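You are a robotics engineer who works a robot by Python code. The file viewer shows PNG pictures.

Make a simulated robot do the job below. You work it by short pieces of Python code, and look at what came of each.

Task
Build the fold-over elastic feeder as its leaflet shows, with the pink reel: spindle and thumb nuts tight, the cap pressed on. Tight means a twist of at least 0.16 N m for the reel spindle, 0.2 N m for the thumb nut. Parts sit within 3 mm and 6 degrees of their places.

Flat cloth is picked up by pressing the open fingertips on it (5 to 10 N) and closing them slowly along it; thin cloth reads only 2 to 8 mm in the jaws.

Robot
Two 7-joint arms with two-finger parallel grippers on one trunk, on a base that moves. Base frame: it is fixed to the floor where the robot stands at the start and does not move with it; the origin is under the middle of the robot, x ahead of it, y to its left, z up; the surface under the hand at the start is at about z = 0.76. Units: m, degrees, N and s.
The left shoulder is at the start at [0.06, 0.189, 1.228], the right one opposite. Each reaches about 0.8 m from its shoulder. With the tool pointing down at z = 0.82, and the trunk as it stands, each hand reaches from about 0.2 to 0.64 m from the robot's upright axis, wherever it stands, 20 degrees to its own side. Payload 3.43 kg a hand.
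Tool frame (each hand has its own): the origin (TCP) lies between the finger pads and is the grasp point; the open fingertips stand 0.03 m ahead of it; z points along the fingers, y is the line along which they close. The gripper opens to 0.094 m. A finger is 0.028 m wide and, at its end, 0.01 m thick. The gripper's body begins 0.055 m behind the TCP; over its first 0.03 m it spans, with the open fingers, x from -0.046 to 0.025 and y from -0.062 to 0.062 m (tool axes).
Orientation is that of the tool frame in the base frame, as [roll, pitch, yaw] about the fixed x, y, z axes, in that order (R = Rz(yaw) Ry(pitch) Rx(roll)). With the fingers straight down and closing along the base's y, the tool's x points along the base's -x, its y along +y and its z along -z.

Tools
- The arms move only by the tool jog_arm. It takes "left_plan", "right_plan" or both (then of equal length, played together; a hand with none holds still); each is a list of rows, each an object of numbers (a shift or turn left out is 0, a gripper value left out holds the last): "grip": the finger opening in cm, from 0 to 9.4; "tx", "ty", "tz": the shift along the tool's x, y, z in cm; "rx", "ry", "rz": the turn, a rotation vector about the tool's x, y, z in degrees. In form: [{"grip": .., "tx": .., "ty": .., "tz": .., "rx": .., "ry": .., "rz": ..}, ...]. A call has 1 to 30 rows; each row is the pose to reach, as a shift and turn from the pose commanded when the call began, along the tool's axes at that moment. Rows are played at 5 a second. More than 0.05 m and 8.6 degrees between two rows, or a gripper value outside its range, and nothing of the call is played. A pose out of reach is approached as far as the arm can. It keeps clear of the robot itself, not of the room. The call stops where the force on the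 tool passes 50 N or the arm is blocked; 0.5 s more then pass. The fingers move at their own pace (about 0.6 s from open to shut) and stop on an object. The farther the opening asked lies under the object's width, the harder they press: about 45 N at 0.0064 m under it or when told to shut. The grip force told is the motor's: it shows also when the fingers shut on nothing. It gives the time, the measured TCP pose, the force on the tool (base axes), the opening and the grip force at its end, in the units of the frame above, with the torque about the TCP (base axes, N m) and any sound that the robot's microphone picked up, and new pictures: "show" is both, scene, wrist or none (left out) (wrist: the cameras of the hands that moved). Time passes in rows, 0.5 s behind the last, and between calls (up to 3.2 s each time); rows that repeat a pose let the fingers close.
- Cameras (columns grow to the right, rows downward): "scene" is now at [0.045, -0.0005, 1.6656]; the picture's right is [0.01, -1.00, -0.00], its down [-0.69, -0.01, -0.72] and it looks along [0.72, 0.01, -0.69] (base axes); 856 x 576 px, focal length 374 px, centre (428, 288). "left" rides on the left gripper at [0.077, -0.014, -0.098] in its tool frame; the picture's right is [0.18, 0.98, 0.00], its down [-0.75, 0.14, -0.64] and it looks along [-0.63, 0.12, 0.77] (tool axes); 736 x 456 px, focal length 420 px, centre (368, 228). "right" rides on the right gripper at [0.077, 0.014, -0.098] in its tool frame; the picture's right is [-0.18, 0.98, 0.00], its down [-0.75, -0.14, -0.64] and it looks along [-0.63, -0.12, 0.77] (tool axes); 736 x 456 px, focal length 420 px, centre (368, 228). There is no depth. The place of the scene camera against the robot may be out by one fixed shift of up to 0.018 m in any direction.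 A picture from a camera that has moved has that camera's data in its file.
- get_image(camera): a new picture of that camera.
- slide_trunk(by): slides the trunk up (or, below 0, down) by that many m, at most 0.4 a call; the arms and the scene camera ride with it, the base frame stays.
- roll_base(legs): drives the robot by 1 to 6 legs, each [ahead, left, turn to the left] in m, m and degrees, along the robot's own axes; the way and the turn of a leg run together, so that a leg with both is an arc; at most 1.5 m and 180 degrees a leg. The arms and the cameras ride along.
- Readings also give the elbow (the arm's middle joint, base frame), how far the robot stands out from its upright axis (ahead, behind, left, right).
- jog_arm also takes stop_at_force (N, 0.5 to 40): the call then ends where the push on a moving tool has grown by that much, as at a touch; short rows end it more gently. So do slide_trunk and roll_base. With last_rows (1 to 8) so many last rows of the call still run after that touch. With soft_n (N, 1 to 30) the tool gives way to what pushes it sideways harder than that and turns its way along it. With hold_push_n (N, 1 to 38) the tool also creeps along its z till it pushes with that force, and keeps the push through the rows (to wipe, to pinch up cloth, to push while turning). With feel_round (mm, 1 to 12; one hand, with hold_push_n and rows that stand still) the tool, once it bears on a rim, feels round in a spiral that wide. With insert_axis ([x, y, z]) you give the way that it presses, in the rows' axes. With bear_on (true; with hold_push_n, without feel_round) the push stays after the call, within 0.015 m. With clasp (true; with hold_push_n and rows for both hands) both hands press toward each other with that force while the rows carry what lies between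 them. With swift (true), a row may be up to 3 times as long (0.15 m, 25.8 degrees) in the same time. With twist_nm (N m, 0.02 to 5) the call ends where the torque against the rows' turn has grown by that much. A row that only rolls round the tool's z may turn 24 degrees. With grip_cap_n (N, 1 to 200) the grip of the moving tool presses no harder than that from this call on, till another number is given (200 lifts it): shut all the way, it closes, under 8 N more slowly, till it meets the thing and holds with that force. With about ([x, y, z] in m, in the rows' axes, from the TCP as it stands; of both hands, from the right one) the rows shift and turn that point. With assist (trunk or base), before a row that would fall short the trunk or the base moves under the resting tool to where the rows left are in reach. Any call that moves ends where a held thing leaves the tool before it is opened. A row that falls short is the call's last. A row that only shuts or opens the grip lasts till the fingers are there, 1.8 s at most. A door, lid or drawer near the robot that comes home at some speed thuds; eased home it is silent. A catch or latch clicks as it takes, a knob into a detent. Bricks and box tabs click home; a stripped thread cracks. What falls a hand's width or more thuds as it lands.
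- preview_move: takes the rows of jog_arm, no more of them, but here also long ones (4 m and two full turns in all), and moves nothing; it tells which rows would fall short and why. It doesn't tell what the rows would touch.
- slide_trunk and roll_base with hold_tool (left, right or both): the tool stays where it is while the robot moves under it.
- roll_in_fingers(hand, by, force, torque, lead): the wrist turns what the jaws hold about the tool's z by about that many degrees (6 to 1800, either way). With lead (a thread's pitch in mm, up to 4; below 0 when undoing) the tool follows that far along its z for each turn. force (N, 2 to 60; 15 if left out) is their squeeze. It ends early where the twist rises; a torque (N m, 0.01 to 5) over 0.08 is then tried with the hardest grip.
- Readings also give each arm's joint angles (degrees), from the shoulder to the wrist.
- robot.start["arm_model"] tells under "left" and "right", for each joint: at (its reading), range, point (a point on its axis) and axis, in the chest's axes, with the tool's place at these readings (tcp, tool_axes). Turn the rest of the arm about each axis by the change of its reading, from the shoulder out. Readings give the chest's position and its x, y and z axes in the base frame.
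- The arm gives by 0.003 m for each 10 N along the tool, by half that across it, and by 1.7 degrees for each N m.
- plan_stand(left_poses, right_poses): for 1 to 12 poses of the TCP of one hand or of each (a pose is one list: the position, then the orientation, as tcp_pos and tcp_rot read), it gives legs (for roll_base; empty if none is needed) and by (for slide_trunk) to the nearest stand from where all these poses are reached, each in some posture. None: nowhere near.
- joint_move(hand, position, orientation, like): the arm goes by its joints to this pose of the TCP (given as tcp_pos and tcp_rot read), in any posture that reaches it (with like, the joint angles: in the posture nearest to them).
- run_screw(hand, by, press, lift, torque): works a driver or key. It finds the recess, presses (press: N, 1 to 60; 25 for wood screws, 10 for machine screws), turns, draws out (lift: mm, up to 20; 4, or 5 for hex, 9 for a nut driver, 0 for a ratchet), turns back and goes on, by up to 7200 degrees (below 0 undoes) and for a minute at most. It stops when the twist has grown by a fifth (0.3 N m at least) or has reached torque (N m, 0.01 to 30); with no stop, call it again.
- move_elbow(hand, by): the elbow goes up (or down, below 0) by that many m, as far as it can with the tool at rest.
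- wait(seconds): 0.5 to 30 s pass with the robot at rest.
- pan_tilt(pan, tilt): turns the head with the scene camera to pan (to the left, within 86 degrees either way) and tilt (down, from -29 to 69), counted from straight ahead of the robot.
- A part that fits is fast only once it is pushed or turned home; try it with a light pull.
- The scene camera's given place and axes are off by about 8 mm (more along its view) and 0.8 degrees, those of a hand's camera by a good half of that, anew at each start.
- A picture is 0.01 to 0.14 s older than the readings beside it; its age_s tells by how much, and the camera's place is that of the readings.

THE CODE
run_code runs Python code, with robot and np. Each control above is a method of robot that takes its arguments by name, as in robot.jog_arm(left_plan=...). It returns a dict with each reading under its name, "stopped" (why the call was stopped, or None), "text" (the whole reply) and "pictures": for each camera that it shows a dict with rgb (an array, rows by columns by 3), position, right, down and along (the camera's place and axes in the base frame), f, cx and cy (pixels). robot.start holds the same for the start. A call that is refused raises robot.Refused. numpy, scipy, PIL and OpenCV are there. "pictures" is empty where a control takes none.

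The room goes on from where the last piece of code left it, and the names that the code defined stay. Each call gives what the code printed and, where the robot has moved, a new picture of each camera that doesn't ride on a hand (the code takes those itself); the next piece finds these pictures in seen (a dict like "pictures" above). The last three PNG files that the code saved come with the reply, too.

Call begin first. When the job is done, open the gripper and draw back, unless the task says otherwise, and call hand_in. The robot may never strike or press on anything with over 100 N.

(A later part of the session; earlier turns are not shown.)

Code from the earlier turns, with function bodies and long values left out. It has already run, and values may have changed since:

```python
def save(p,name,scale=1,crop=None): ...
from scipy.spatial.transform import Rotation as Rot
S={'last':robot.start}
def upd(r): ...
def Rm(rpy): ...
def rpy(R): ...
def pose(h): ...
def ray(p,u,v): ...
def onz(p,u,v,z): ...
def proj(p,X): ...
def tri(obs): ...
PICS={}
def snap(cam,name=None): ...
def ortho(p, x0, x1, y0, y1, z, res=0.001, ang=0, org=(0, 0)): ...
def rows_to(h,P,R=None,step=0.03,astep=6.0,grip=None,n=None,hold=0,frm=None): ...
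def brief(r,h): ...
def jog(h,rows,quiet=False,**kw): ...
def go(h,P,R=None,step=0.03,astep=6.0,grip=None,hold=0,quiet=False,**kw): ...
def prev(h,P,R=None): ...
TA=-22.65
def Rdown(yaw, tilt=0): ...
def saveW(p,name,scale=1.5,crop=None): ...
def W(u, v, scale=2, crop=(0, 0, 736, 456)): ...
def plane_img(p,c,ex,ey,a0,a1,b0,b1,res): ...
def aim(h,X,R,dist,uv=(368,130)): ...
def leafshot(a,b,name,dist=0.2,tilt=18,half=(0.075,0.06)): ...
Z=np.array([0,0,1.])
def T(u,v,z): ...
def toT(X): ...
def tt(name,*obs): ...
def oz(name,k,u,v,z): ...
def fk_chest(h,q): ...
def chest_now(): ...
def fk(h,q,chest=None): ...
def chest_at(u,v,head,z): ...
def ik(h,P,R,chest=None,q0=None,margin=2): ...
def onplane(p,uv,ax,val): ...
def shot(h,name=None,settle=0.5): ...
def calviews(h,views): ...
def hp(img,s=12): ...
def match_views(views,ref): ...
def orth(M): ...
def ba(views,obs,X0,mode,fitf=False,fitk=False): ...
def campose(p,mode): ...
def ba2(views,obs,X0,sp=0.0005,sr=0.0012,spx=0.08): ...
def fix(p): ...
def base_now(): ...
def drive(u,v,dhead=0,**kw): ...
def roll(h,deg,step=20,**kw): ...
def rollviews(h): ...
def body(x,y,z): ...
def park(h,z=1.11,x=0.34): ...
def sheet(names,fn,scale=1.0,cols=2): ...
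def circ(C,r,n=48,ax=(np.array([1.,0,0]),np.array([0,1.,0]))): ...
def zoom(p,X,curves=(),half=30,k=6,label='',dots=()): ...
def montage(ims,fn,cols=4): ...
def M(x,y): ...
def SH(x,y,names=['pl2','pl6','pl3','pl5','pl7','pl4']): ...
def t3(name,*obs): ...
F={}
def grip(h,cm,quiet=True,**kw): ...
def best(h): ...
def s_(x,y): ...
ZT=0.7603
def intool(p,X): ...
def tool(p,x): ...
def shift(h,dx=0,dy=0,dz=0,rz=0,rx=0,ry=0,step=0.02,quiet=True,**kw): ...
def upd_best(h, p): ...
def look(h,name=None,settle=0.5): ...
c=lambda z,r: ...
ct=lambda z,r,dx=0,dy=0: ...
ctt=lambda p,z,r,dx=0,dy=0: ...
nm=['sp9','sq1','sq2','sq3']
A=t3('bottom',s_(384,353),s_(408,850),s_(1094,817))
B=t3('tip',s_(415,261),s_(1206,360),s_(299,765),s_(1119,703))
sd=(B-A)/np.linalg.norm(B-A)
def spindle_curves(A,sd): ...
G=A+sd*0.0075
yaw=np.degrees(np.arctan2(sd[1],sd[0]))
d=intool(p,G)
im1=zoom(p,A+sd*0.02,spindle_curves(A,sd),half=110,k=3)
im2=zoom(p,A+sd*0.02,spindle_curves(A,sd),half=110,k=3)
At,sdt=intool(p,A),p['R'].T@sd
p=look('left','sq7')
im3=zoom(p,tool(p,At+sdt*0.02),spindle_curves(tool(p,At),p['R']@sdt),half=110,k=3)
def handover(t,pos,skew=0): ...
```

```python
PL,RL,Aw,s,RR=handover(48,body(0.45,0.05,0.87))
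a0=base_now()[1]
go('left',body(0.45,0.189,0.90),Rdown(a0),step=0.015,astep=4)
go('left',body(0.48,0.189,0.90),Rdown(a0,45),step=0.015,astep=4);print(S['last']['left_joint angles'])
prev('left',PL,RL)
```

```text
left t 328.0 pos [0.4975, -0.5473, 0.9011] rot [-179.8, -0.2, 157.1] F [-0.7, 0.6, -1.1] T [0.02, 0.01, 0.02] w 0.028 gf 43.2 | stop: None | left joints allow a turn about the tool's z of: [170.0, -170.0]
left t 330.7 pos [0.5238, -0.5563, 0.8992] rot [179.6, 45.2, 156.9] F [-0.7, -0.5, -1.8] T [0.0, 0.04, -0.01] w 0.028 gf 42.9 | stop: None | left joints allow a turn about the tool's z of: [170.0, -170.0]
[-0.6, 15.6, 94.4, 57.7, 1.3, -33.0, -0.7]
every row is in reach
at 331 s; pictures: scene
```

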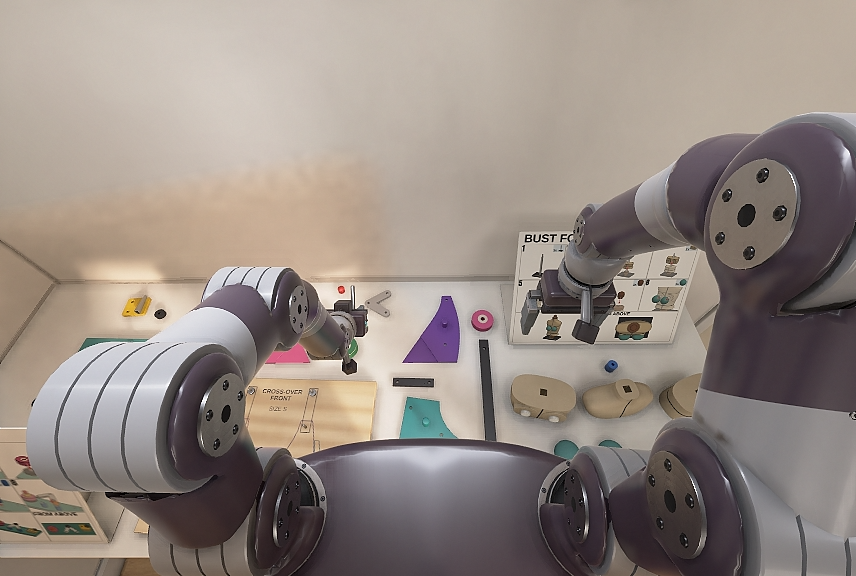

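```python
go('left',PL,RL,step=0.015,astep=4);print(S['last']['left_joint angles'])
go('right',body(0.42,-0.189,1.0),Rdown(a0),grip=4.0)
go('right',body(0.47,-0.189,0.97),Rdown(a0,45));print(S['last']['right_joint angles'])
p=look('left','h0');Aw=tool(p,At);s=p['R']@sdt
prev('right',Aw+s*0.15,RR)
go('right',Aw+s*0.15,RR);print(S['last']['right_joint angles'])
p=look('left','h1');Aw=tool(p,At);s=p['R']@sdt
q=look('right','h2')
montage([zoom(p,Aw+s*0.03,spindle_curves(Aw,s),half=110,k=3),zoom(q,Aw+s*0.04,spindle_curves(Aw,s),half=110,k=3)],'a.png')
print(intool(q,Aw),q['R'].T@s)
```

```text
left t 335.7 pos [0.4429, -0.6761, 0.8699] rot [154.0, 42.0, 49.2] F [-0.1, 0.4, -0.8] T [0.02, -0.01, 0.02] w 0.028 gf 43.2 | stop: None | left joints allow a turn about the tool's z of: [180.0, -190.0]
[0.4, 44.8, 66.3, 56.2, -83.8, -45.4, -8.9]
right t 337.3 pos [0.3229, -0.8833, 0.9991] rot [179.7, 0.0, 156.9] F [0.5, 0.6, -0.9] T [0.0, 0.0, -0.03] w 0.0398 gf 0.2 | stop: None | right joints allow a turn about the tool's z of: [170.0, -170.0]
right t 339.4 pos [0.3682, -0.9032, 0.9713] rot [-179.3, 44.8, 157.8] F [0.3, 0.7, -0.3] T [-0.02, 0.01, 0.03] w 0.0398 gf 0.1 | stop: None | right joints allow a turn about the tool's z of: [170.0, -170.0]
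[0.6, 18.3, 61.6, 96.5, -0.5, -41.2, -0.7]
every row is in reach
right t 344.1 pos [0.3708, -0.7731, 0.9491] rot [-152.9, 44.6, -92.9] F [0.0, -0.8, 0.4] T [0.02, 0.02, 0.03] w 0.0398 gf 0.1 | stop: None | right joints allow a turn about the tool's z of: [200.0, -180.0]
[6.3, 34.4, 52.9, 85.1, -86.7, -49.9, -15.0]
[ 0.0001 -0.002   0.1503] [-0.0048 -0.0004 -1.    ]
at 345 s; pictures: scene, a.png
```

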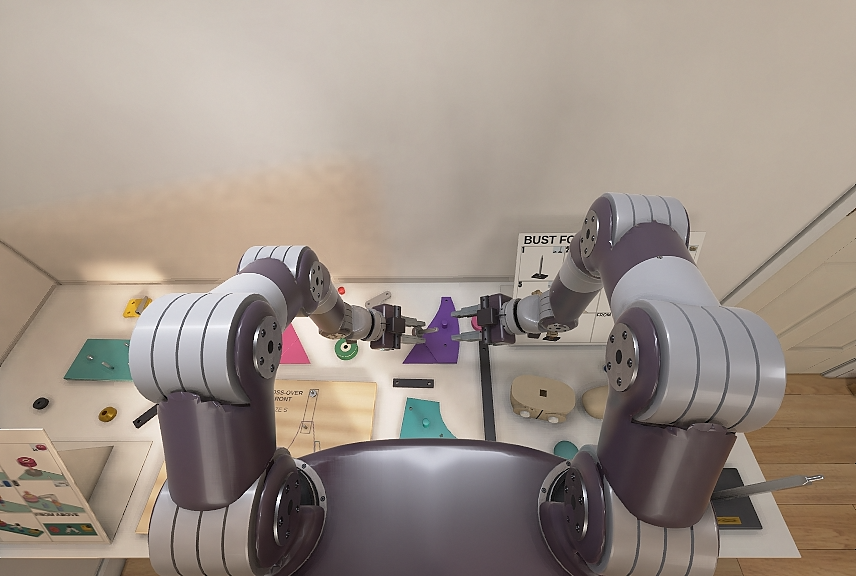

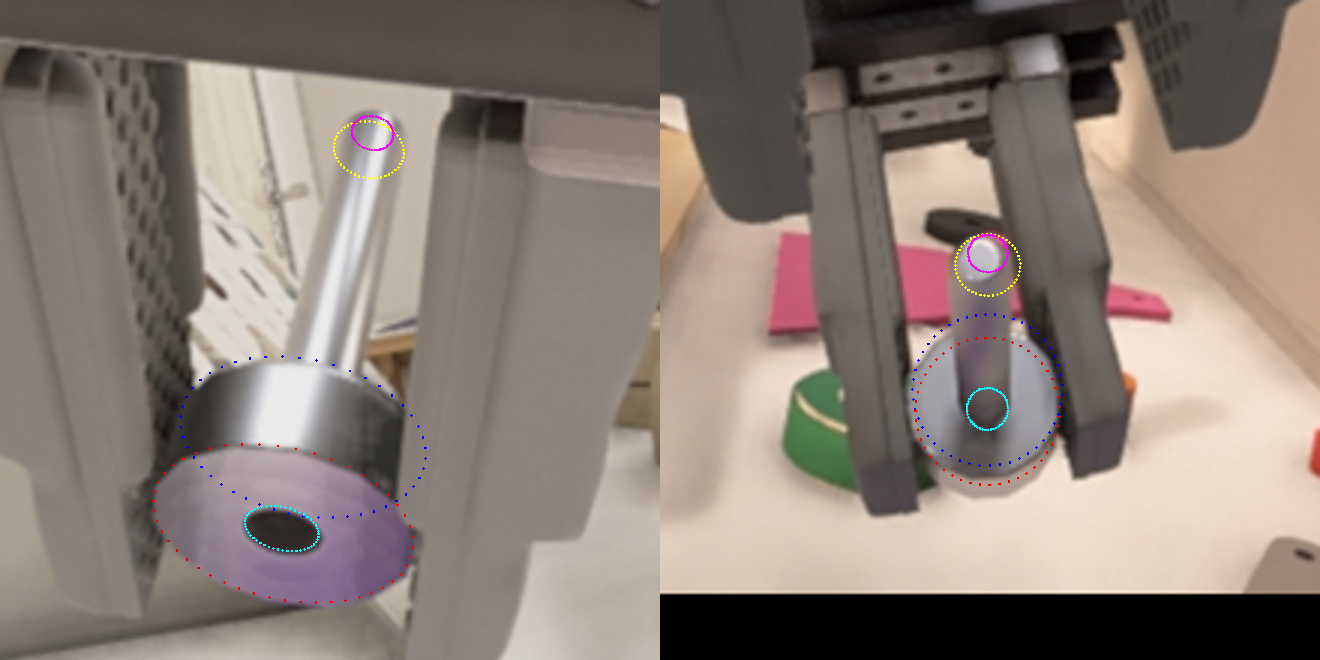

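```python
shift('right',0.001,-0.0022,0.05,step=0.01,quiet=False)
grip('right',2.6)
shift('right',0,0,0.035,step=0.005,quiet=False,stop_at_force=4)
p=look('left','h3');Aw=tool(p,At);s=p['R']@sdt
q=look('right','h4');print(intool(q,Aw),q['R'].T@s)
montage([zoom(p,Aw+s*0.03,spindle_curves(Aw,s),half=110,k=3),zoom(q,Aw+s*0.04,spindle_curves(Aw,s),half=110,k=3)],'a.png')
```

```text
right t 346.8 pos [0.398, -0.746, 0.9164] rot [-152.9, 44.7, -93.0] F [-0.3, 0.5, 0.8] T [-0.01, 0.01, -0.05] w 0.0398 gf 0.2 | stop: None | right joints allow a turn about the tool's z of: [200.0, -180.0]
right t 349.5 pos [0.4159, -0.7254, 0.8955] rot [-153.1, 44.7, -93.0] F [-1.0, 0.0, -0.5] T [0.04, 0.0, -0.03] w 0.0259 gf 0.0 | stop: None | right joints allow a turn about the tool's z of: [190.0, -180.0]
[-0.0015  0.0015  0.0649] [-0.0054  0.0005 -1.    ]
at 351 s; pictures: scene, a.png
```

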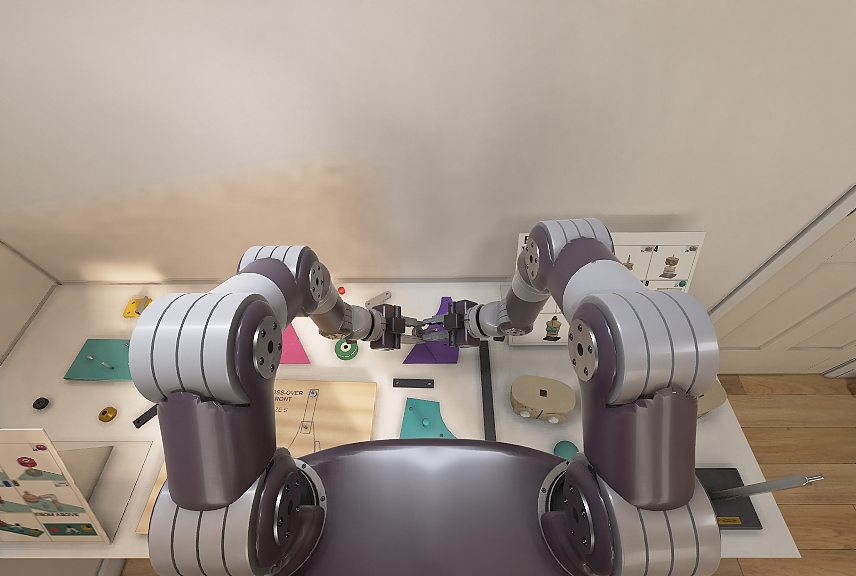

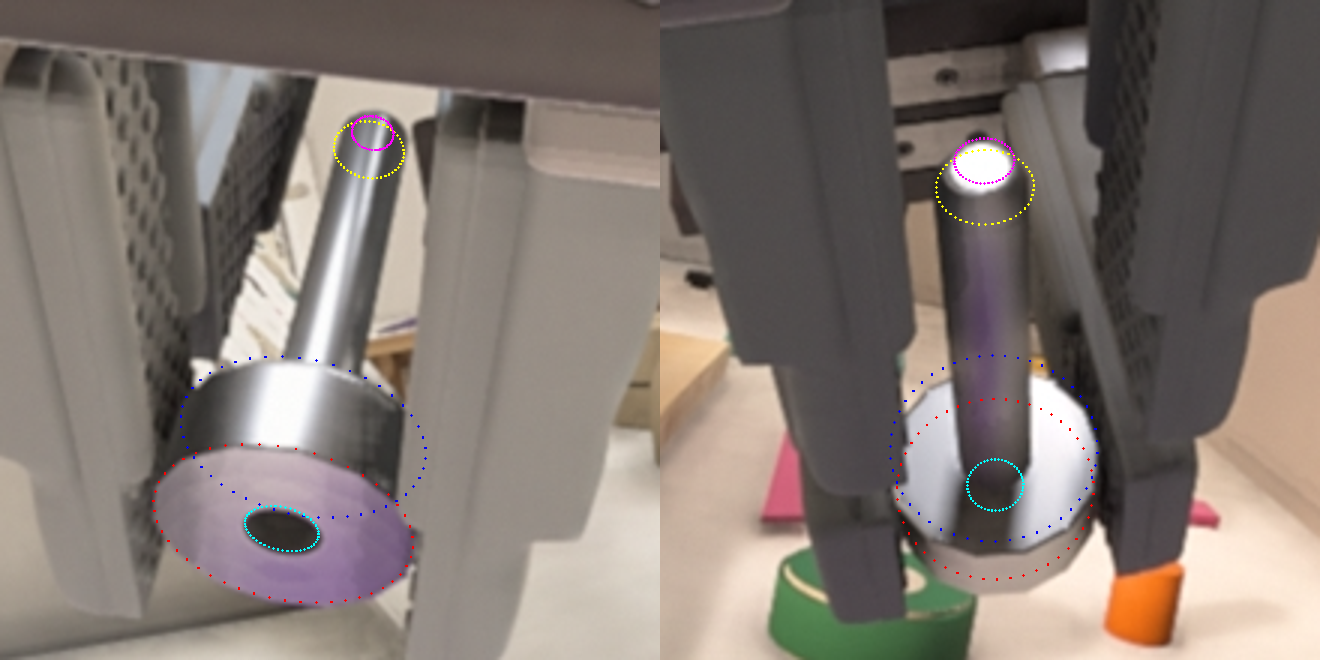

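```python
shift('right',-0.0005,0.0014,0)
grip('right',1.4);r=grip('right',0.9,quiet=False);print(r['left_wrist_force'])
r=grip('right',0,quiet=False);print(r['left_wrist_force'])
assert 0.007<r['right_gripper_width']<0.0115 and r['right_grasp_force']>30
grip('left',4.6,quiet=False)
shift('left',dz=-0.06,step=0.01,quiet=False)
q=look('right','h5');print(S['last']['right_gripper_width'],S['last']['right_mean force'])
p=look('left','h6')
Ar=np.array([0,0,0.065]);sr=np.array([0,0,-1.])
montage([zoom(p,tool(q,Ar+sr*0.02),spindle_curves(tool(q,Ar),q['R']@sr),half=110,k=3),zoom(q,tool(q,Ar+sr*0.04),spindle_curves(tool(q,Ar),q['R']@sr),half=110,k=3)],'a.png')
```

```text
right t 353.3 pos [0.4146, -0.7231, 0.8958] rot [-152.7, 44.7, -93.0] F [0.7, -0.8, 0.1] T [-0.08, 0.01, 0.04] w 0.0095 gf 5.9 | stop: stopped in row 2 (right hand): the held thing left the tool; the commanded pose is now the measured one | right joints allow a turn about the tool's z of: [200.0, -180.0] ; stopped in row 2 (right hand): the held thing left the tool; the commanded pose is now the measured one
[0.5, 0.0, -0.9]
right t 354.1 pos [0.4146, -0.7231, 0.8959] rot [-152.8, 44.8, -93.1] F [-0.5, 0.4, -0.2] T [0.0, -0.02, 0.0] w 0.0089 gf 44.6 | stop: None | right joints allow a turn about the tool's z of: [200.0, -180.0]
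[0.1, -0.5, -0.3]
left t 354.9 pos [0.4442, -0.6756, 0.8704] rot [154.2, 42.2, 49.5] F [-0.3, 0.2, -0.1] T [0.05, 0.0, 0.01] w 0.0461 gf 0.0 | stop: None | left joints allow a turn about the tool's z of: [180.0, -200.0]
left t 356.5 pos [0.4475, -0.6304, 0.9109] rot [154.1, 42.1, 49.5] F [0.1, 0.2, 0.2] T [0.0, 0.0, 0.02] w 0.0461 gf 0.1 | stop: None | left joints allow a turn about the tool's z of: [180.0, -200.0]
0.0089 [0.28, -0.03, 0.25]
at 358 s; pictures: scene, a.png
```

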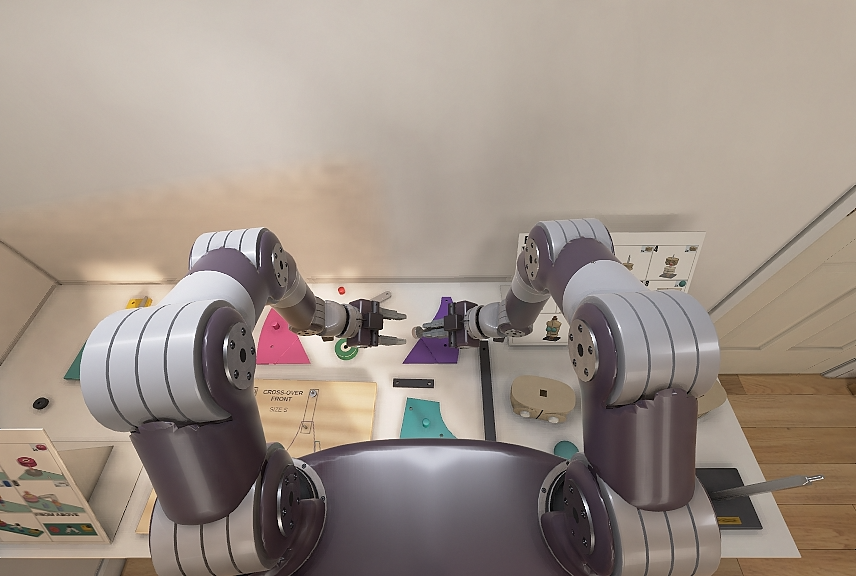

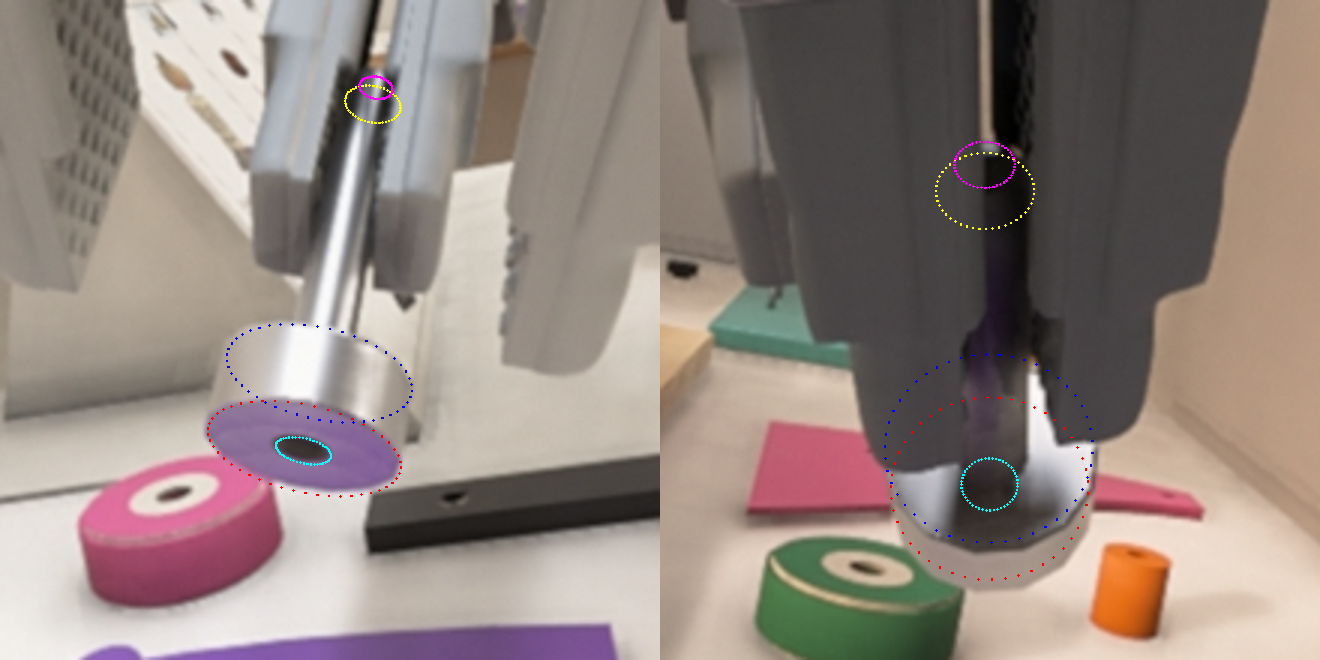

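```python
go('left',body(0.46,0.22,0.94),Rdown(a0,45),quiet=True)
go('left',body(0.40,0.24,1.0),Rdown(a0),quiet=True);print(S['last']['left_joint angles'])
go('right',body(0.46,-0.12,0.93),Rdown(a0,45),step=0.015,astep=4,quiet=True);print(S['last']['right_joint angles'])
go('right',body(0.44,-0.12,0.93),Rdown(a0),step=0.015,astep=4);print(S['last']['right_joint angles'])
go('right',T(0.68,-0.37,0.90),Rdown(TA),step=0.015,astep=4)
look('right')
go('right',T(0.68,-0.37,0.835),Rdown(TA),step=0.015,astep=4)
q=look('right','h7');print(rpy(q['R']))
saveW(q,'a.png')
```

```text
[7.8, 43.7, -3.4, 130.3, -46.5, -1.5, 39.2]
[-14.0, 26.6, 62.8, 91.2, 13.4, -45.6, 0.5]
right t 371.3 pos [0.3728, -0.8296, 0.9299] rot [179.9, 10.2, 157.3] F [-0.4, -0.6, -0.3] T [0.0, 0.0, 0.04] w 0.0089 gf 45.0 | stop: None | right hand out of reach, approached as far as the arm can: row 11 (row 11: the arm can't take that pose from this posture; short by 0.002 m and 6.0 degrees) ; right joints allow a turn about the tool's z of: [270.0, -120.0]
[-10.7, 54.7, -1.0, 117.7, 49.2, -2.3, -38.9]
right t 373.1 pos [0.4128, -0.7454, 0.92] rot [-179.5, 6.3, 157.2] F [-0.3, 0.2, 0.0] T [-0.01, -0.01, -0.01] w 0.0089 gf 45.0 | stop: None | right hand out of reach, approached as far as the arm can: row 7 (row 7: joint 5 at its end (1 is at the shoulder); short by 0.012 m and 1.0 degrees) ; right joints allow a turn about the tool's z of: [310.0, -30.0]
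right t 374.4 pos [0.4153, -0.7367, 0.9128] rot [-179.3, 6.1, 157.3] F [-0.6, -0.5, -0.8] T [-0.01, 0.03, 0.01] w 0.0089 gf 44.9 | stop: None | right hand out of reach, approached as far as the arm can: row 1 (row 1: joint 5 at its end (1 is at the shoulder); short by 0.003 m and 0.0 degrees) ; right joints allow a turn about the tool's z of: [310.0, -30.0]
[-179.2371    6.1054  157.176 ]
at 375 s; pictures: scene, a.png
```

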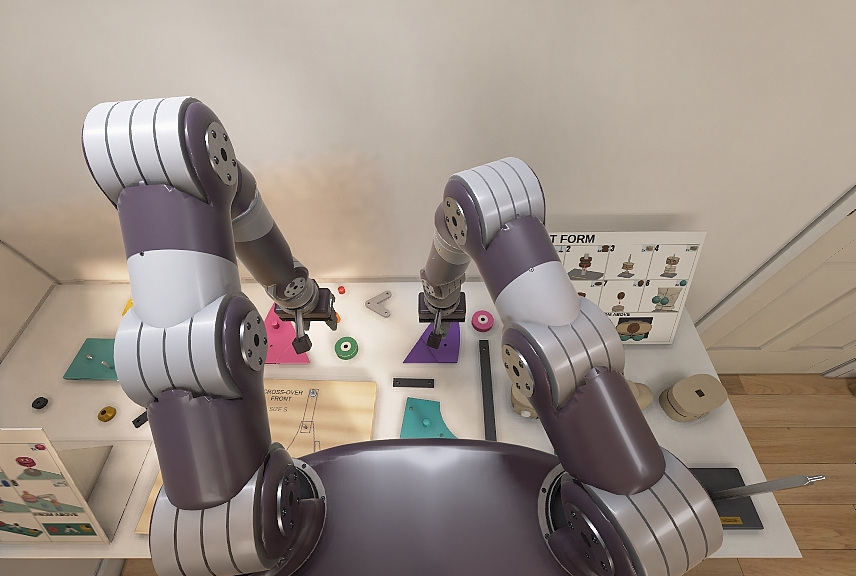

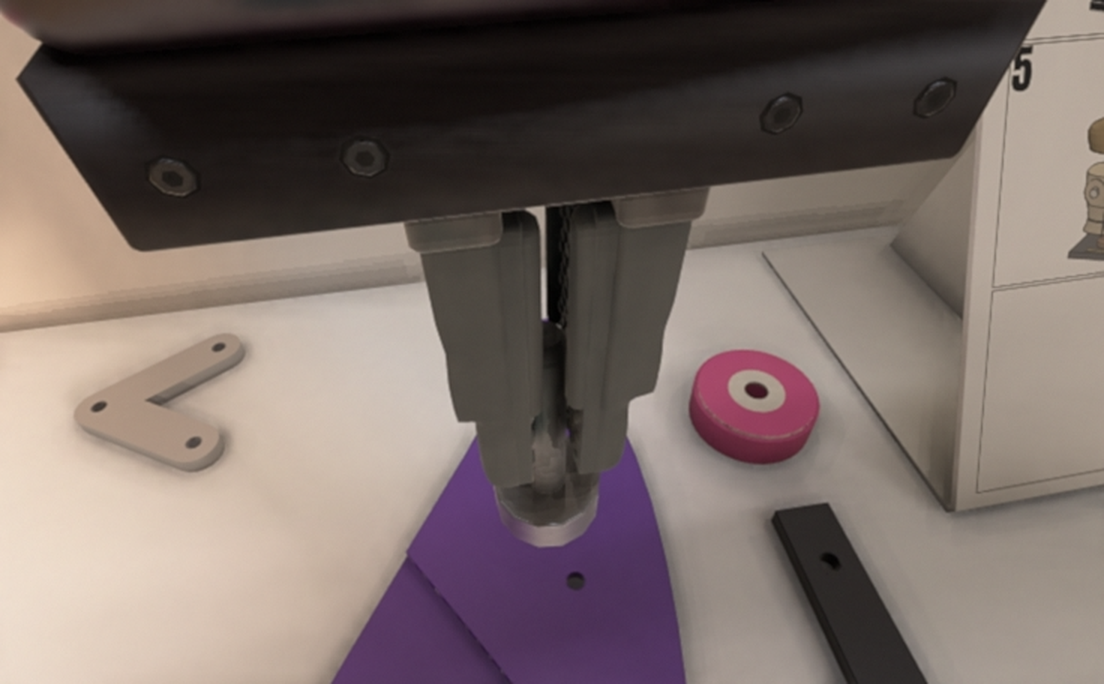

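```python
_go=go
def go(h,P,R=None,strict=True,**kw):
    r=_go(h,P,R,**kw)
    if strict and ('out of reach' in r['text'] or r['stopped']):
        brief(r,h);raise RuntimeError('go fell short or stopped')
    return r
print(S['last']['right_joint angles'],S['last']['left_joint angles'])
p,R=pose('right')
go('right',p+[0,0,0.05],R,strict=False,step=0.015)
def jmove(h,P,R,like):
    q,e,a=ik(h,P,R,q0=like);print('ik',np.round(q,1),e,a)
    r=upd(robot.joint_move(hand=h,position=list(map(float,P)),orientation=list(map(float,rpy(R))),like=list(map(float,q))));brief(r,h);print(r[h+'_joint angles']);return r
jmove('right',body(0.45,-0.10,0.98),Rdown(a0),[0,35,35,80,0,30,0])
jmove('left',body(0.42,0.30,1.03),Rdown(a0),[0,25,25,100,0,30,0])
```

```text
[-25.0, 66.5, -13.0, 110.2, 163.2, -11.3, -138.9] [7.9, 45.7, -7.2, 132.1, -49.0, -1.5, 41.7]
right t 375.6 pos [0.415, -0.7373, 0.9281] rot [-179.3, 6.2, 157.1] F [0.1, 0.2, -1.2] T [-0.03, -0.04, 0.01] w 0.0089 gf 45.1 | stop: None | right hand out of reach, approached as far as the arm can: row 2 (row 2: joint 5 at its end (1 is at the shoulder); short by 0.009 m and 0.0 degrees) ; right joints allow a turn about the tool's z of: [310.0, -30.0]
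ik [-12.2  30.2  36.5  84.9   0.2  28.4  11.8] 1.6687044148459104e-05 1.648520529375852e-05
Traceback (most recent call last):
  File "code47", line 14, in <module>
    jmove('right',body(0.45,-0.10,0.98),Rdown(a0),[0,35,35,80,0,30,0])
    ~~~~~^^^^^^^^^^^^^^^^^^^^^^^^^^^^^^^^^^^^^^^^^^^^^^^^^^^^^^^^^^^^^
  File "code47", line 13, in jmove
    r=upd(robot.joint_move(hand=h,position=list(map(float,P)),orientation=list(map(float,rpy(R))),like=list(map(float,q))));brief(r,h);print(r[h+'_joint angles']);return r
          ~~~~~~~~~~~~~~~~^^^^^^^^^^^^^^^^^^^^^^^^^^^^^^^^^^^^^^^^^^^^^^^^^^^^^^^^^^^^^^^^^^^^^^^^^^^^^^^^^^^^^^^^^^^^^^^^
Refused: it found no way there; nothing moved
at 376 s; pictures: scene
```

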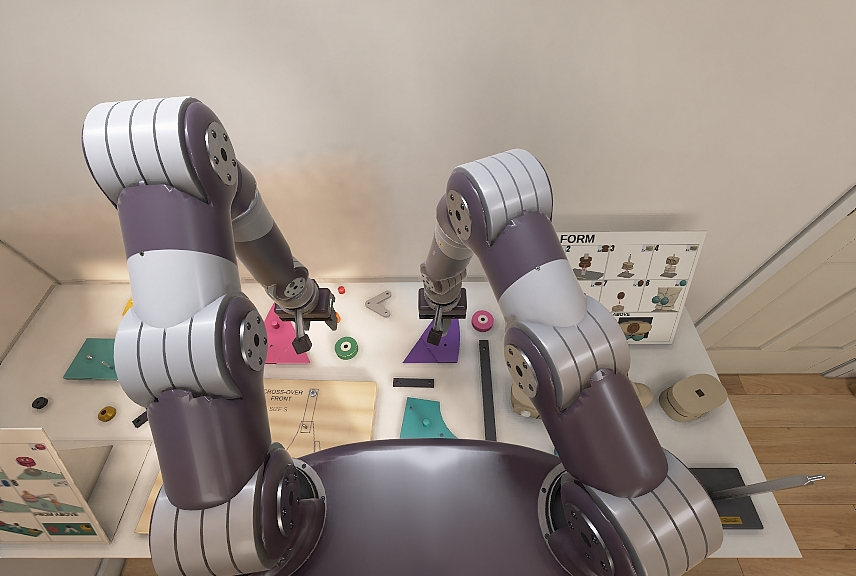

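```python
try: jmove('left',body(0.42,0.30,1.05),Rdown(a0),[0,25,25,100,0,30,0])
except robot.Refused as e: print('L',e)
for P in (body(0.45,-0.10,0.98),body(0.45,-0.02,0.95),body(0.42,-0.15,1.02),body(0.48,-0.05,1.0)):
    try:
        jmove('right',P,Rdown(a0),[0,35,35,80,0,30,0]);break
    except robot.Refused as e: print('R',e)
```

```text
ik [ 16.5  22.8  24.2 101.1  -0.1  31.7 -16.2] 2.024691873003821e-05 2.0757223381152176e-05
left t 378.0 pos [0.5134, -0.4328, 1.0504] rot [180.0, 0.2, 157.2] F [0.1, -0.2, -0.4] T [0.01, 0.01, 0.04] w 0.0461 gf 0.0 | stop: None | 
[16.7, 49.1, -27.5, 129.6, 0.1, 28.5, -16.6]
ik [-12.2  30.1  36.6  85.    0.2  28.3  11.8] 1.6788977721484882e-05 1.6493589401893885e-05
R it found no way there; nothing moved
ik [-22.9  38.3  35.   77.7   0.2  28.9  22.5] 2.5120813992027634e-05 2.952305774079458e-05
R it found no way there; nothing moved
ik [-5.4 18.9 37.5 95.5  0.2 28.   4.9] 2.7655071257442406e-05 1.2810618925553142e-05
R it found no way there; nothing moved
ik [-17.7  34.9  31.2  77.1   0.1  36.7  17.4] 2.0400158132474415e-05 2.0198891457587577e-05
R it found no way there; nothing moved
at 378 s; pictures: scene
```

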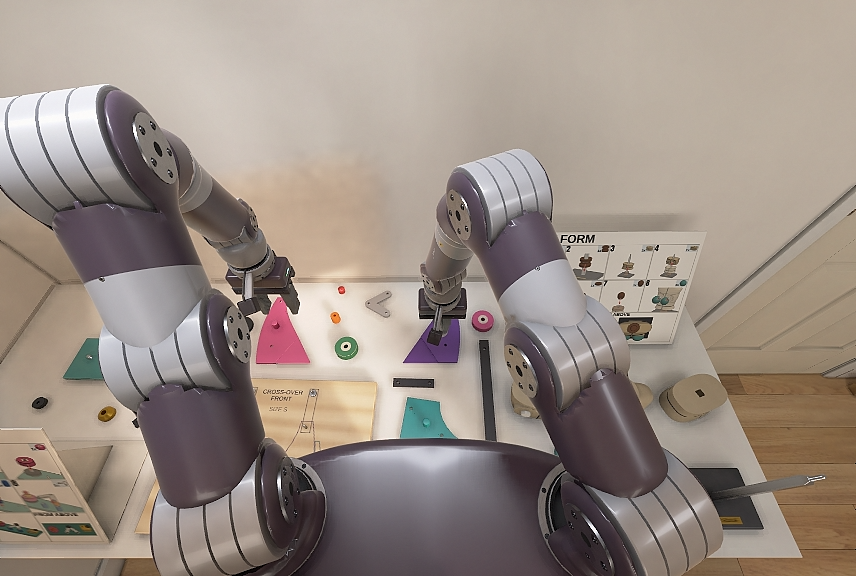

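```python
def jpath(h,q1,n=20,**kw):
    q0=np.array(S['last'][h+'_joint angles'],float);q1=np.array(q1,float)
    P0,R0,_=fk(h,q0);rows=[];zmin=9
    for i in range(1,n+1):
        P,R,_=fk(h,q0+(q1-q0)*i/n);zmin=min(zmin,P[2])
        d=R0.T@(P-P0)*100;rv=Rot.from_matrix(R0.T@R).as_rotvec(degrees=True)
        rows.append(dict(zip(('tx','ty','tz','rx','ry','rz'),map(float,np.r_[d,rv]))))
    print('zmin',zmin,'end',toT(P));assert zmin>0.89
    r=jog(h,rows,**kw);print(r[h+'_joint angles']);return r
q=np.array(S['last']['right_joint angles']);print(q)
q1=q.copy();q1[4]=80;q1[5]=-20;q1[6]=q[6]+(q[4]-80)
jpath('right',q1)
q=np.array(S['last']['right_joint angles'])
q1=q.copy();q1[4]=0;q1[5]=-20;q1[6]=q[6]+q[4]
jpath('right',q1)
```

```text
[ -25.    63.9  -13.1  111.8  164.7  -12.3 -140.4]
zmin 0.9299436194987067 end [ 0.7354 -0.5506  0.9533]
right t 383.1 pos [0.4652, -0.7915, 0.9526] rot [-170.4, 26.9, 156.9] F [-0.4, -0.1, 0.5] T [0.01, -0.01, -0.03] w 0.0089 gf 44.7 | stop: None | right joints allow a turn about the tool's z of: [230.0, -110.0]
[-25.0, 63.4, -12.3, 111.7, 79.9, -20.2, -55.6]
zmin 0.9548286515950839 end [ 0.7554 -0.4655  0.9701]
right t 387.4 pos [0.5172, -0.7211, 0.968] rot [162.7, 33.2, 152.6] F [-0.5, 0.3, -0.2] T [-0.02, 0.04, -0.01] w 0.0089 gf 45.5 | stop: None | right joints allow a turn about the tool's z of: [140.0, -190.0]
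[-24.9, 62.2, -10.0, 110.8, -0.6, -20.2, 24.6]
at 387 s; pictures: scene
```

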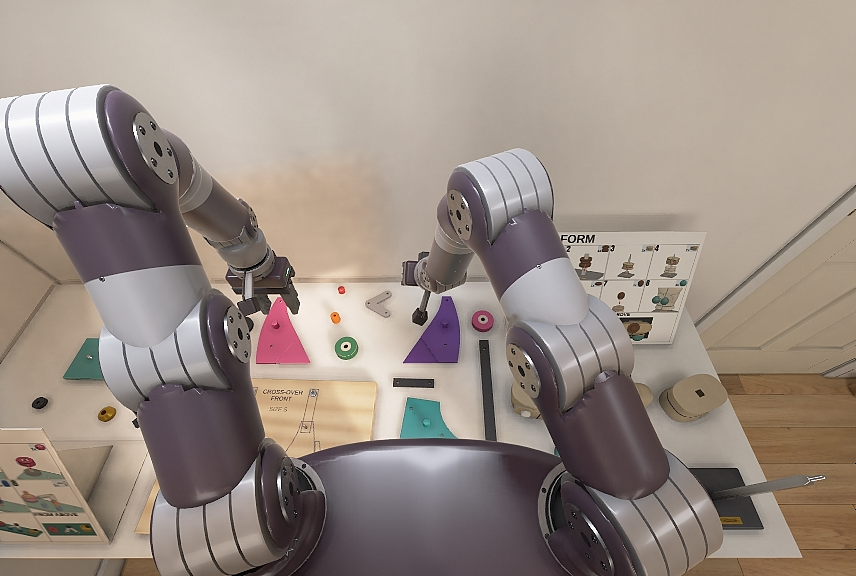

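```python
q=np.array(S['last']['right_joint angles'])
q1=q.copy();q1[4]=0;q1[5]=180-q[1:4].sum();q1[1]-=3;q1[5]+=3
jpath('right',q1,n=10)
go('right',T(0.68,-0.37,0.90),Rdown(TA),step=0.015,astep=4);print(S['last']['right_joint angles'])
look('right')
go('right',T(0.68,-0.37,0.835),Rdown(TA),step=0.015,astep=4)
q=look('right','h7');print(rpy(q['R']))
montage([zoom(q,tool(q,Ar+sr*0.04),spindle_curves(tool(q,Ar),q['R']@sr),half=110,k=3)],'a.png')
```

```text
zmin 0.9468548865038592 end [ 0.6466 -0.5161  0.9494]
right t 389.9 pos [0.3995, -0.7252, 0.9473] rot [-179.9, -0.2, 157.1] F [0.9, 0.4, -0.8] T [0.03, 0.0, 0.0] w 0.0089 gf 45.6 | stop: None | right joints allow a turn about the tool's z of: [150.0, -190.0]
[-25.0, 59.2, -9.6, 110.4, -0.1, 20.0, 24.9]
right t 393.1 pos [0.4854, -0.6043, 0.9007] rot [179.8, 0.4, 157.7] F [0.2, 0.6, -0.2] T [-0.01, 0.0, -0.01] w 0.0089 gf 44.5 | stop: None | right joints allow a turn about the tool's z of: [130.0, -210.0]
[-38.5, 79.3, -13.5, 76.4, -0.1, 37.2, 38.0]
right t 395.0 pos [0.4842, -0.6028, 0.8357] rot [-179.9, -0.1, 157.1] F [0.1, 0.5, -2.1] T [-0.03, 0.0, 0.01] w 0.0089 gf 45.1 | stop: None | right joints allow a turn about the tool's z of: [130.0, -210.0]
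[-179.8611   -0.0115  157.1143]
at 396 s; pictures: scene, a.png
```

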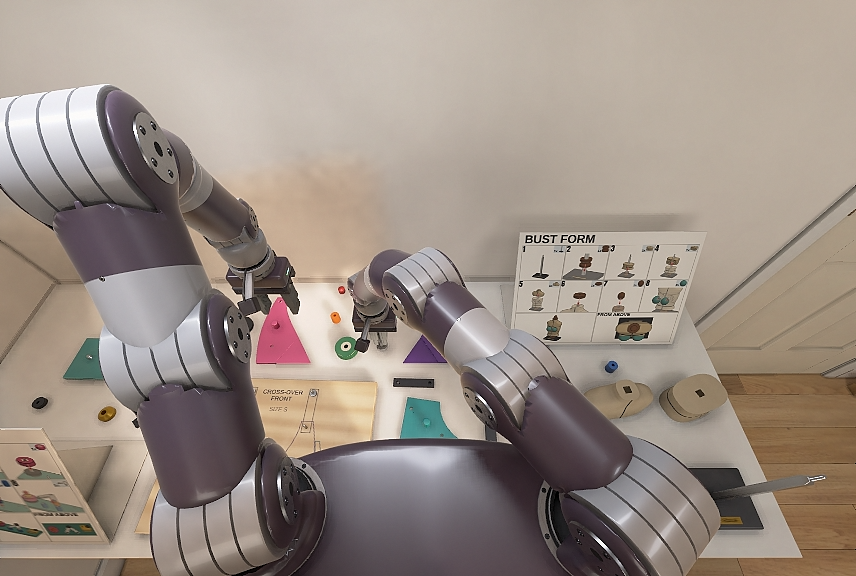

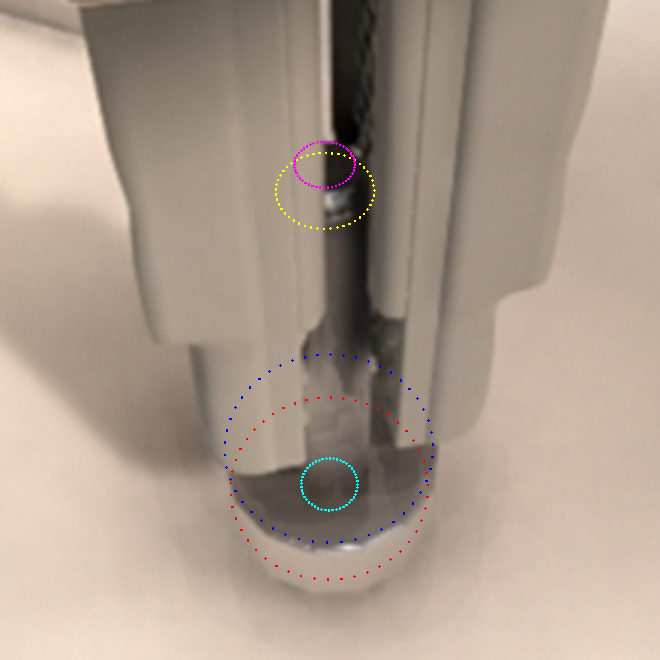

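```python
def touch(h,dist,force=2.5,step=0.001,**kw):
    n=int(min(30,np.ceil(dist/step)))
    r=jog(h,[dict(tz=100*dist*(i+1)/n) for i in range(n)],quiet=True,stop_at_force=force,**kw)
    if not r['stopped']: brief(r,h)
    return r
def brief(r,h):
    extra=[l for l in r['text'].split('\n') if not any(l.startswith(k) for k in ['t:','left_','right_','trunk travel','robot x','stands out','chest','head pan','stopped','left joints allow','right joints allow'])]
    print(h[0],'t',r.get('t'),'T',np.round(toT(r[h+'_tcp_pos']),4).tolist(),'rot',np.round(r[h+'_tcp_rot'],1).tolist(),'F',r[h+'_wrist_force'],'Tq',r[h+'_torque'],'w',r[h+'_gripper_width'],'gf',r[h+'_grasp_force'],'j7',r[h+'_joint angles'][6],('| STOP: '+r['stopped'][:110]) if r['stopped'] else '',' ; '.join(extra))
r=touch('right',0.014)
q=look('right','h8');print(q['P'],S['last']['right_mean force'])
grip('right',1.4);grip('right',3.0)
shift('right',dz=-0.06,step=0.01)
q=look('right','h9');saveW(q,'a.png')
```

```text
r t 398.5 T [0.6795, -0.3698, 0.8244] rot [-179.9, 0.0, 157.1] F [0.3, 0.1, 0.0] Tq [-0.02, -0.01, -0.02] w 0.0089 gf 44.7 j7 38.6 | STOP: stopped in row 12 (right hand): the force on the tool changed by as much as was asked; the commanded pose now  
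[ 0.4845 -0.6032  0.8245] [-0.13, -0.27, 0.56]
at 403 s; pictures: scene, a.png
```

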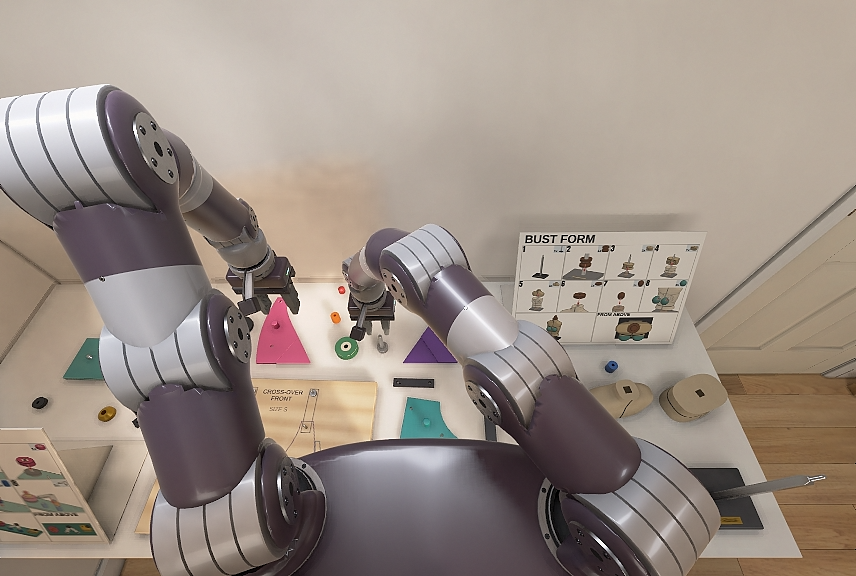

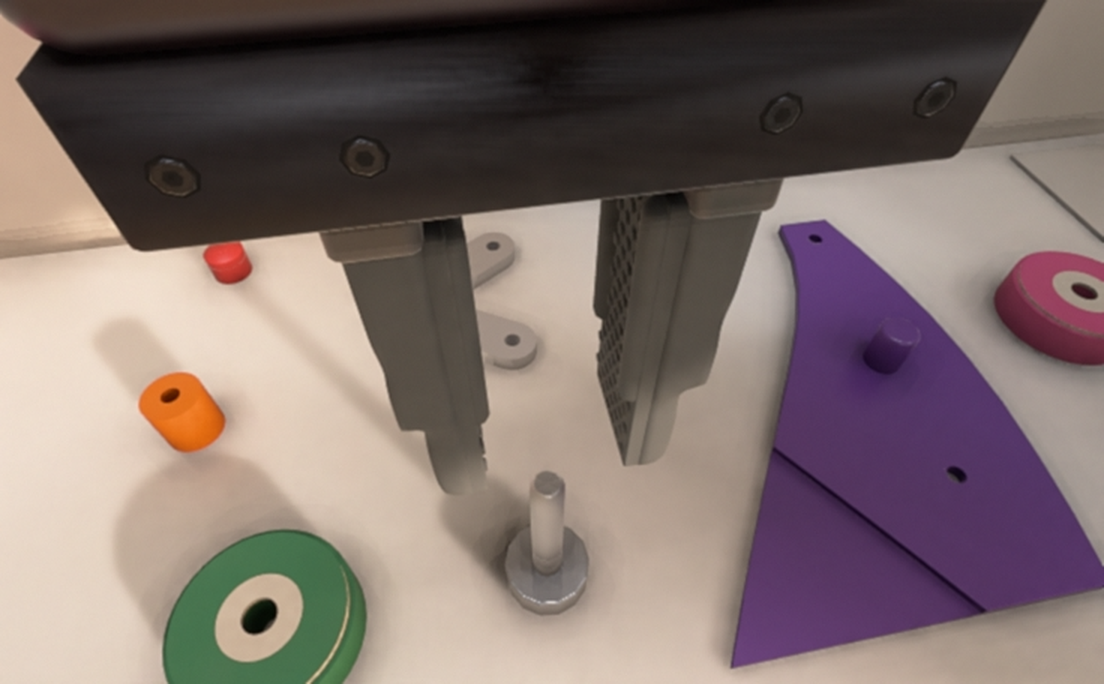

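```python
Xs=onz(PICS['h9'],*W(547,482,1.5),0.8297);print(toT(Xs))
go('right',T(0.64,-0.45,0.95),Rdown(TA),quiet=True)
park('right');print(S['last']['right_joint angles'])
go('left',[Xs[0],Xs[1],0.90],Rdown(TA),grip=4.0,quiet=True);look('left')
go('left',[Xs[0],Xs[1],0.865],Rdown(TA),quiet=True)
p=look('left','g1');print(S['last']['left_joint angles'])
Xs=Xs.copy();A0=np.r_[Xs[:2],ZT]
montage([zoom(p,A0+Z*0.035,spindle_curves(A0,Z),half=70,k=6)],'a.png')
```

```text
[ 0.6788 -0.3701  0.8297]
r t 407.5 T [0.5576, -0.7133, 1.1113] rot [180.0, -0.3, 157.0] F [0.3, 0.0, 0.8] Tq [0.01, 0.01, -0.01] w 0.0299 gf 0.1 j7 -5.5  
[5.2, 17.1, -3.2, 136.7, 0.1, 29.5, -5.5]
[-8.4, 76.9, -18.5, 108.8, -0.1, 12.6, 8.7]
at 412 s; pictures: scene, a.png
```

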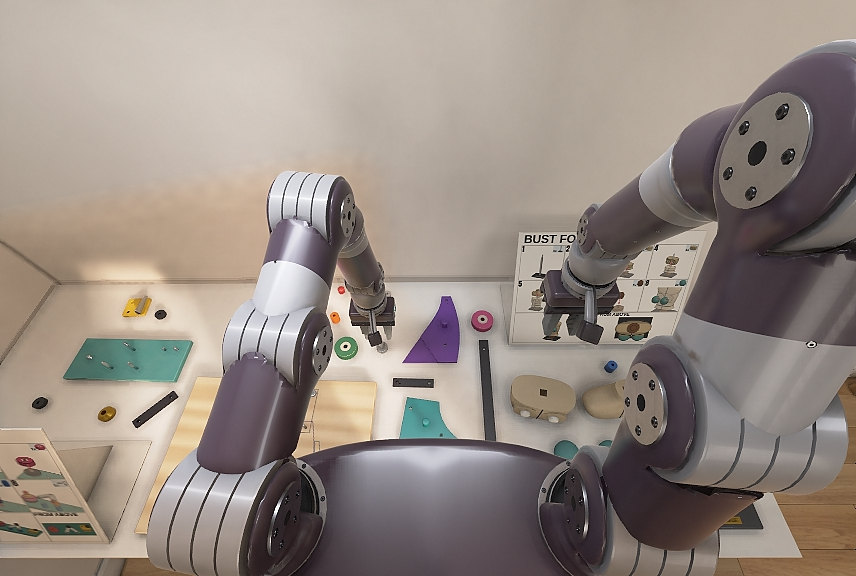

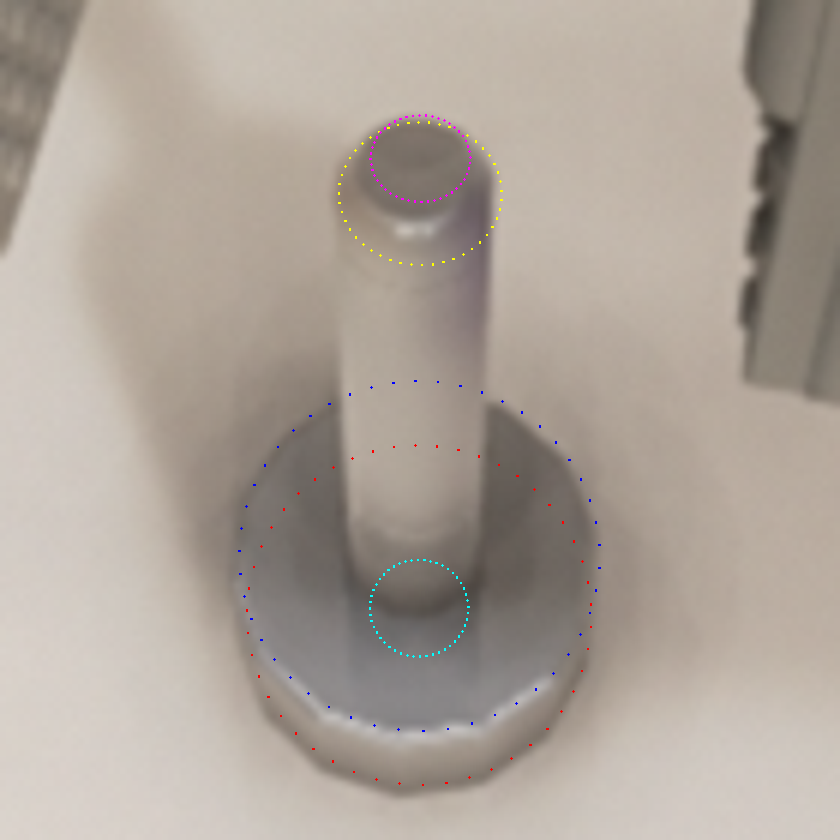

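```python
d=intool(p,A0)+[0.0005,0.0004,0];print(d)
A0=tool(p,d);A0[2]=ZT
shift('left',d[0],d[1],p['P'][2]-0.83,step=0.01)
p=look('left');d=intool(p,A0);print(d)
shift('left',d[0]*0.6,d[1]*0.6,p['P'][2]-0.807,step=0.008)
p=look('left','g2');print(p['P'],intool(p,A0),rpy(p['R']))
def tcurves(p,At,sdt=(0,0,-1.)): return spindle_curves(tool(p,At),p['R']@np.array(sdt))
zb=p['P'][2]-ZT
im1=zoom(p,tool(p,[0,0,0.012]),tcurves(p,[0,0,zb]),half=110,k=4)
montage([im1],'a.png')
```

```text
[ 0.0004 -0.0003  0.1041]
[ 0.0019 -0.0004  0.0696]
[ 0.4818 -0.6024  0.8083] [-0.0016  0.0006  0.048 ] [179.9567   0.073  157.2503]
at 415 s; pictures: scene, a.png
```

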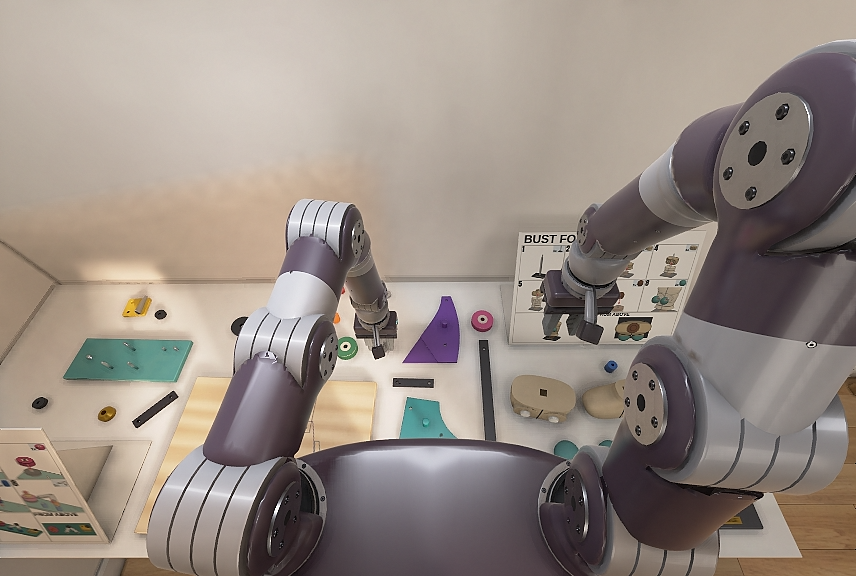

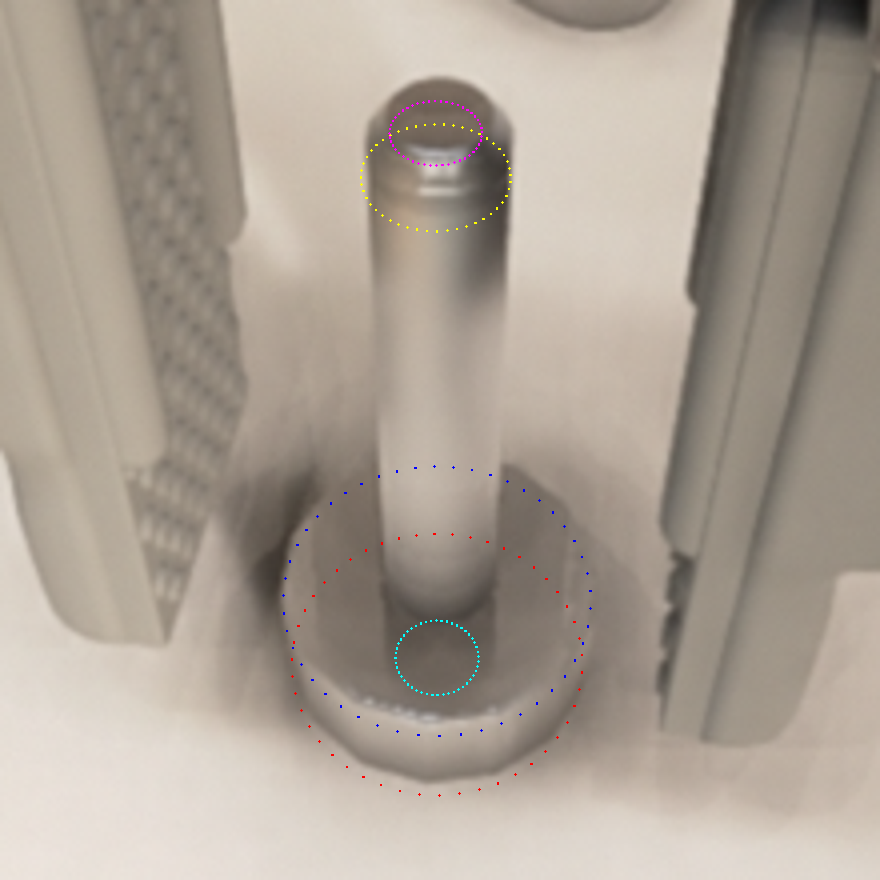

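```python
shift('left',-0.0017,-0.0001,0.001)
p=look('left','g3');print(p['P'],intool(p,A0),rpy(p['R']))
zb=p['P'][2]-ZT
im1=zoom(p,tool(p,[0,0,0.012]),tcurves(p,[0,0,zb]),half=110,k=4)
montage([im1],'a.png')
```

```text
[ 0.4846 -0.6033  0.8074] [0.0013 0.0004 0.0471] [179.9796   0.0977 157.2659]
at 416 s; pictures: scene, a.png
```

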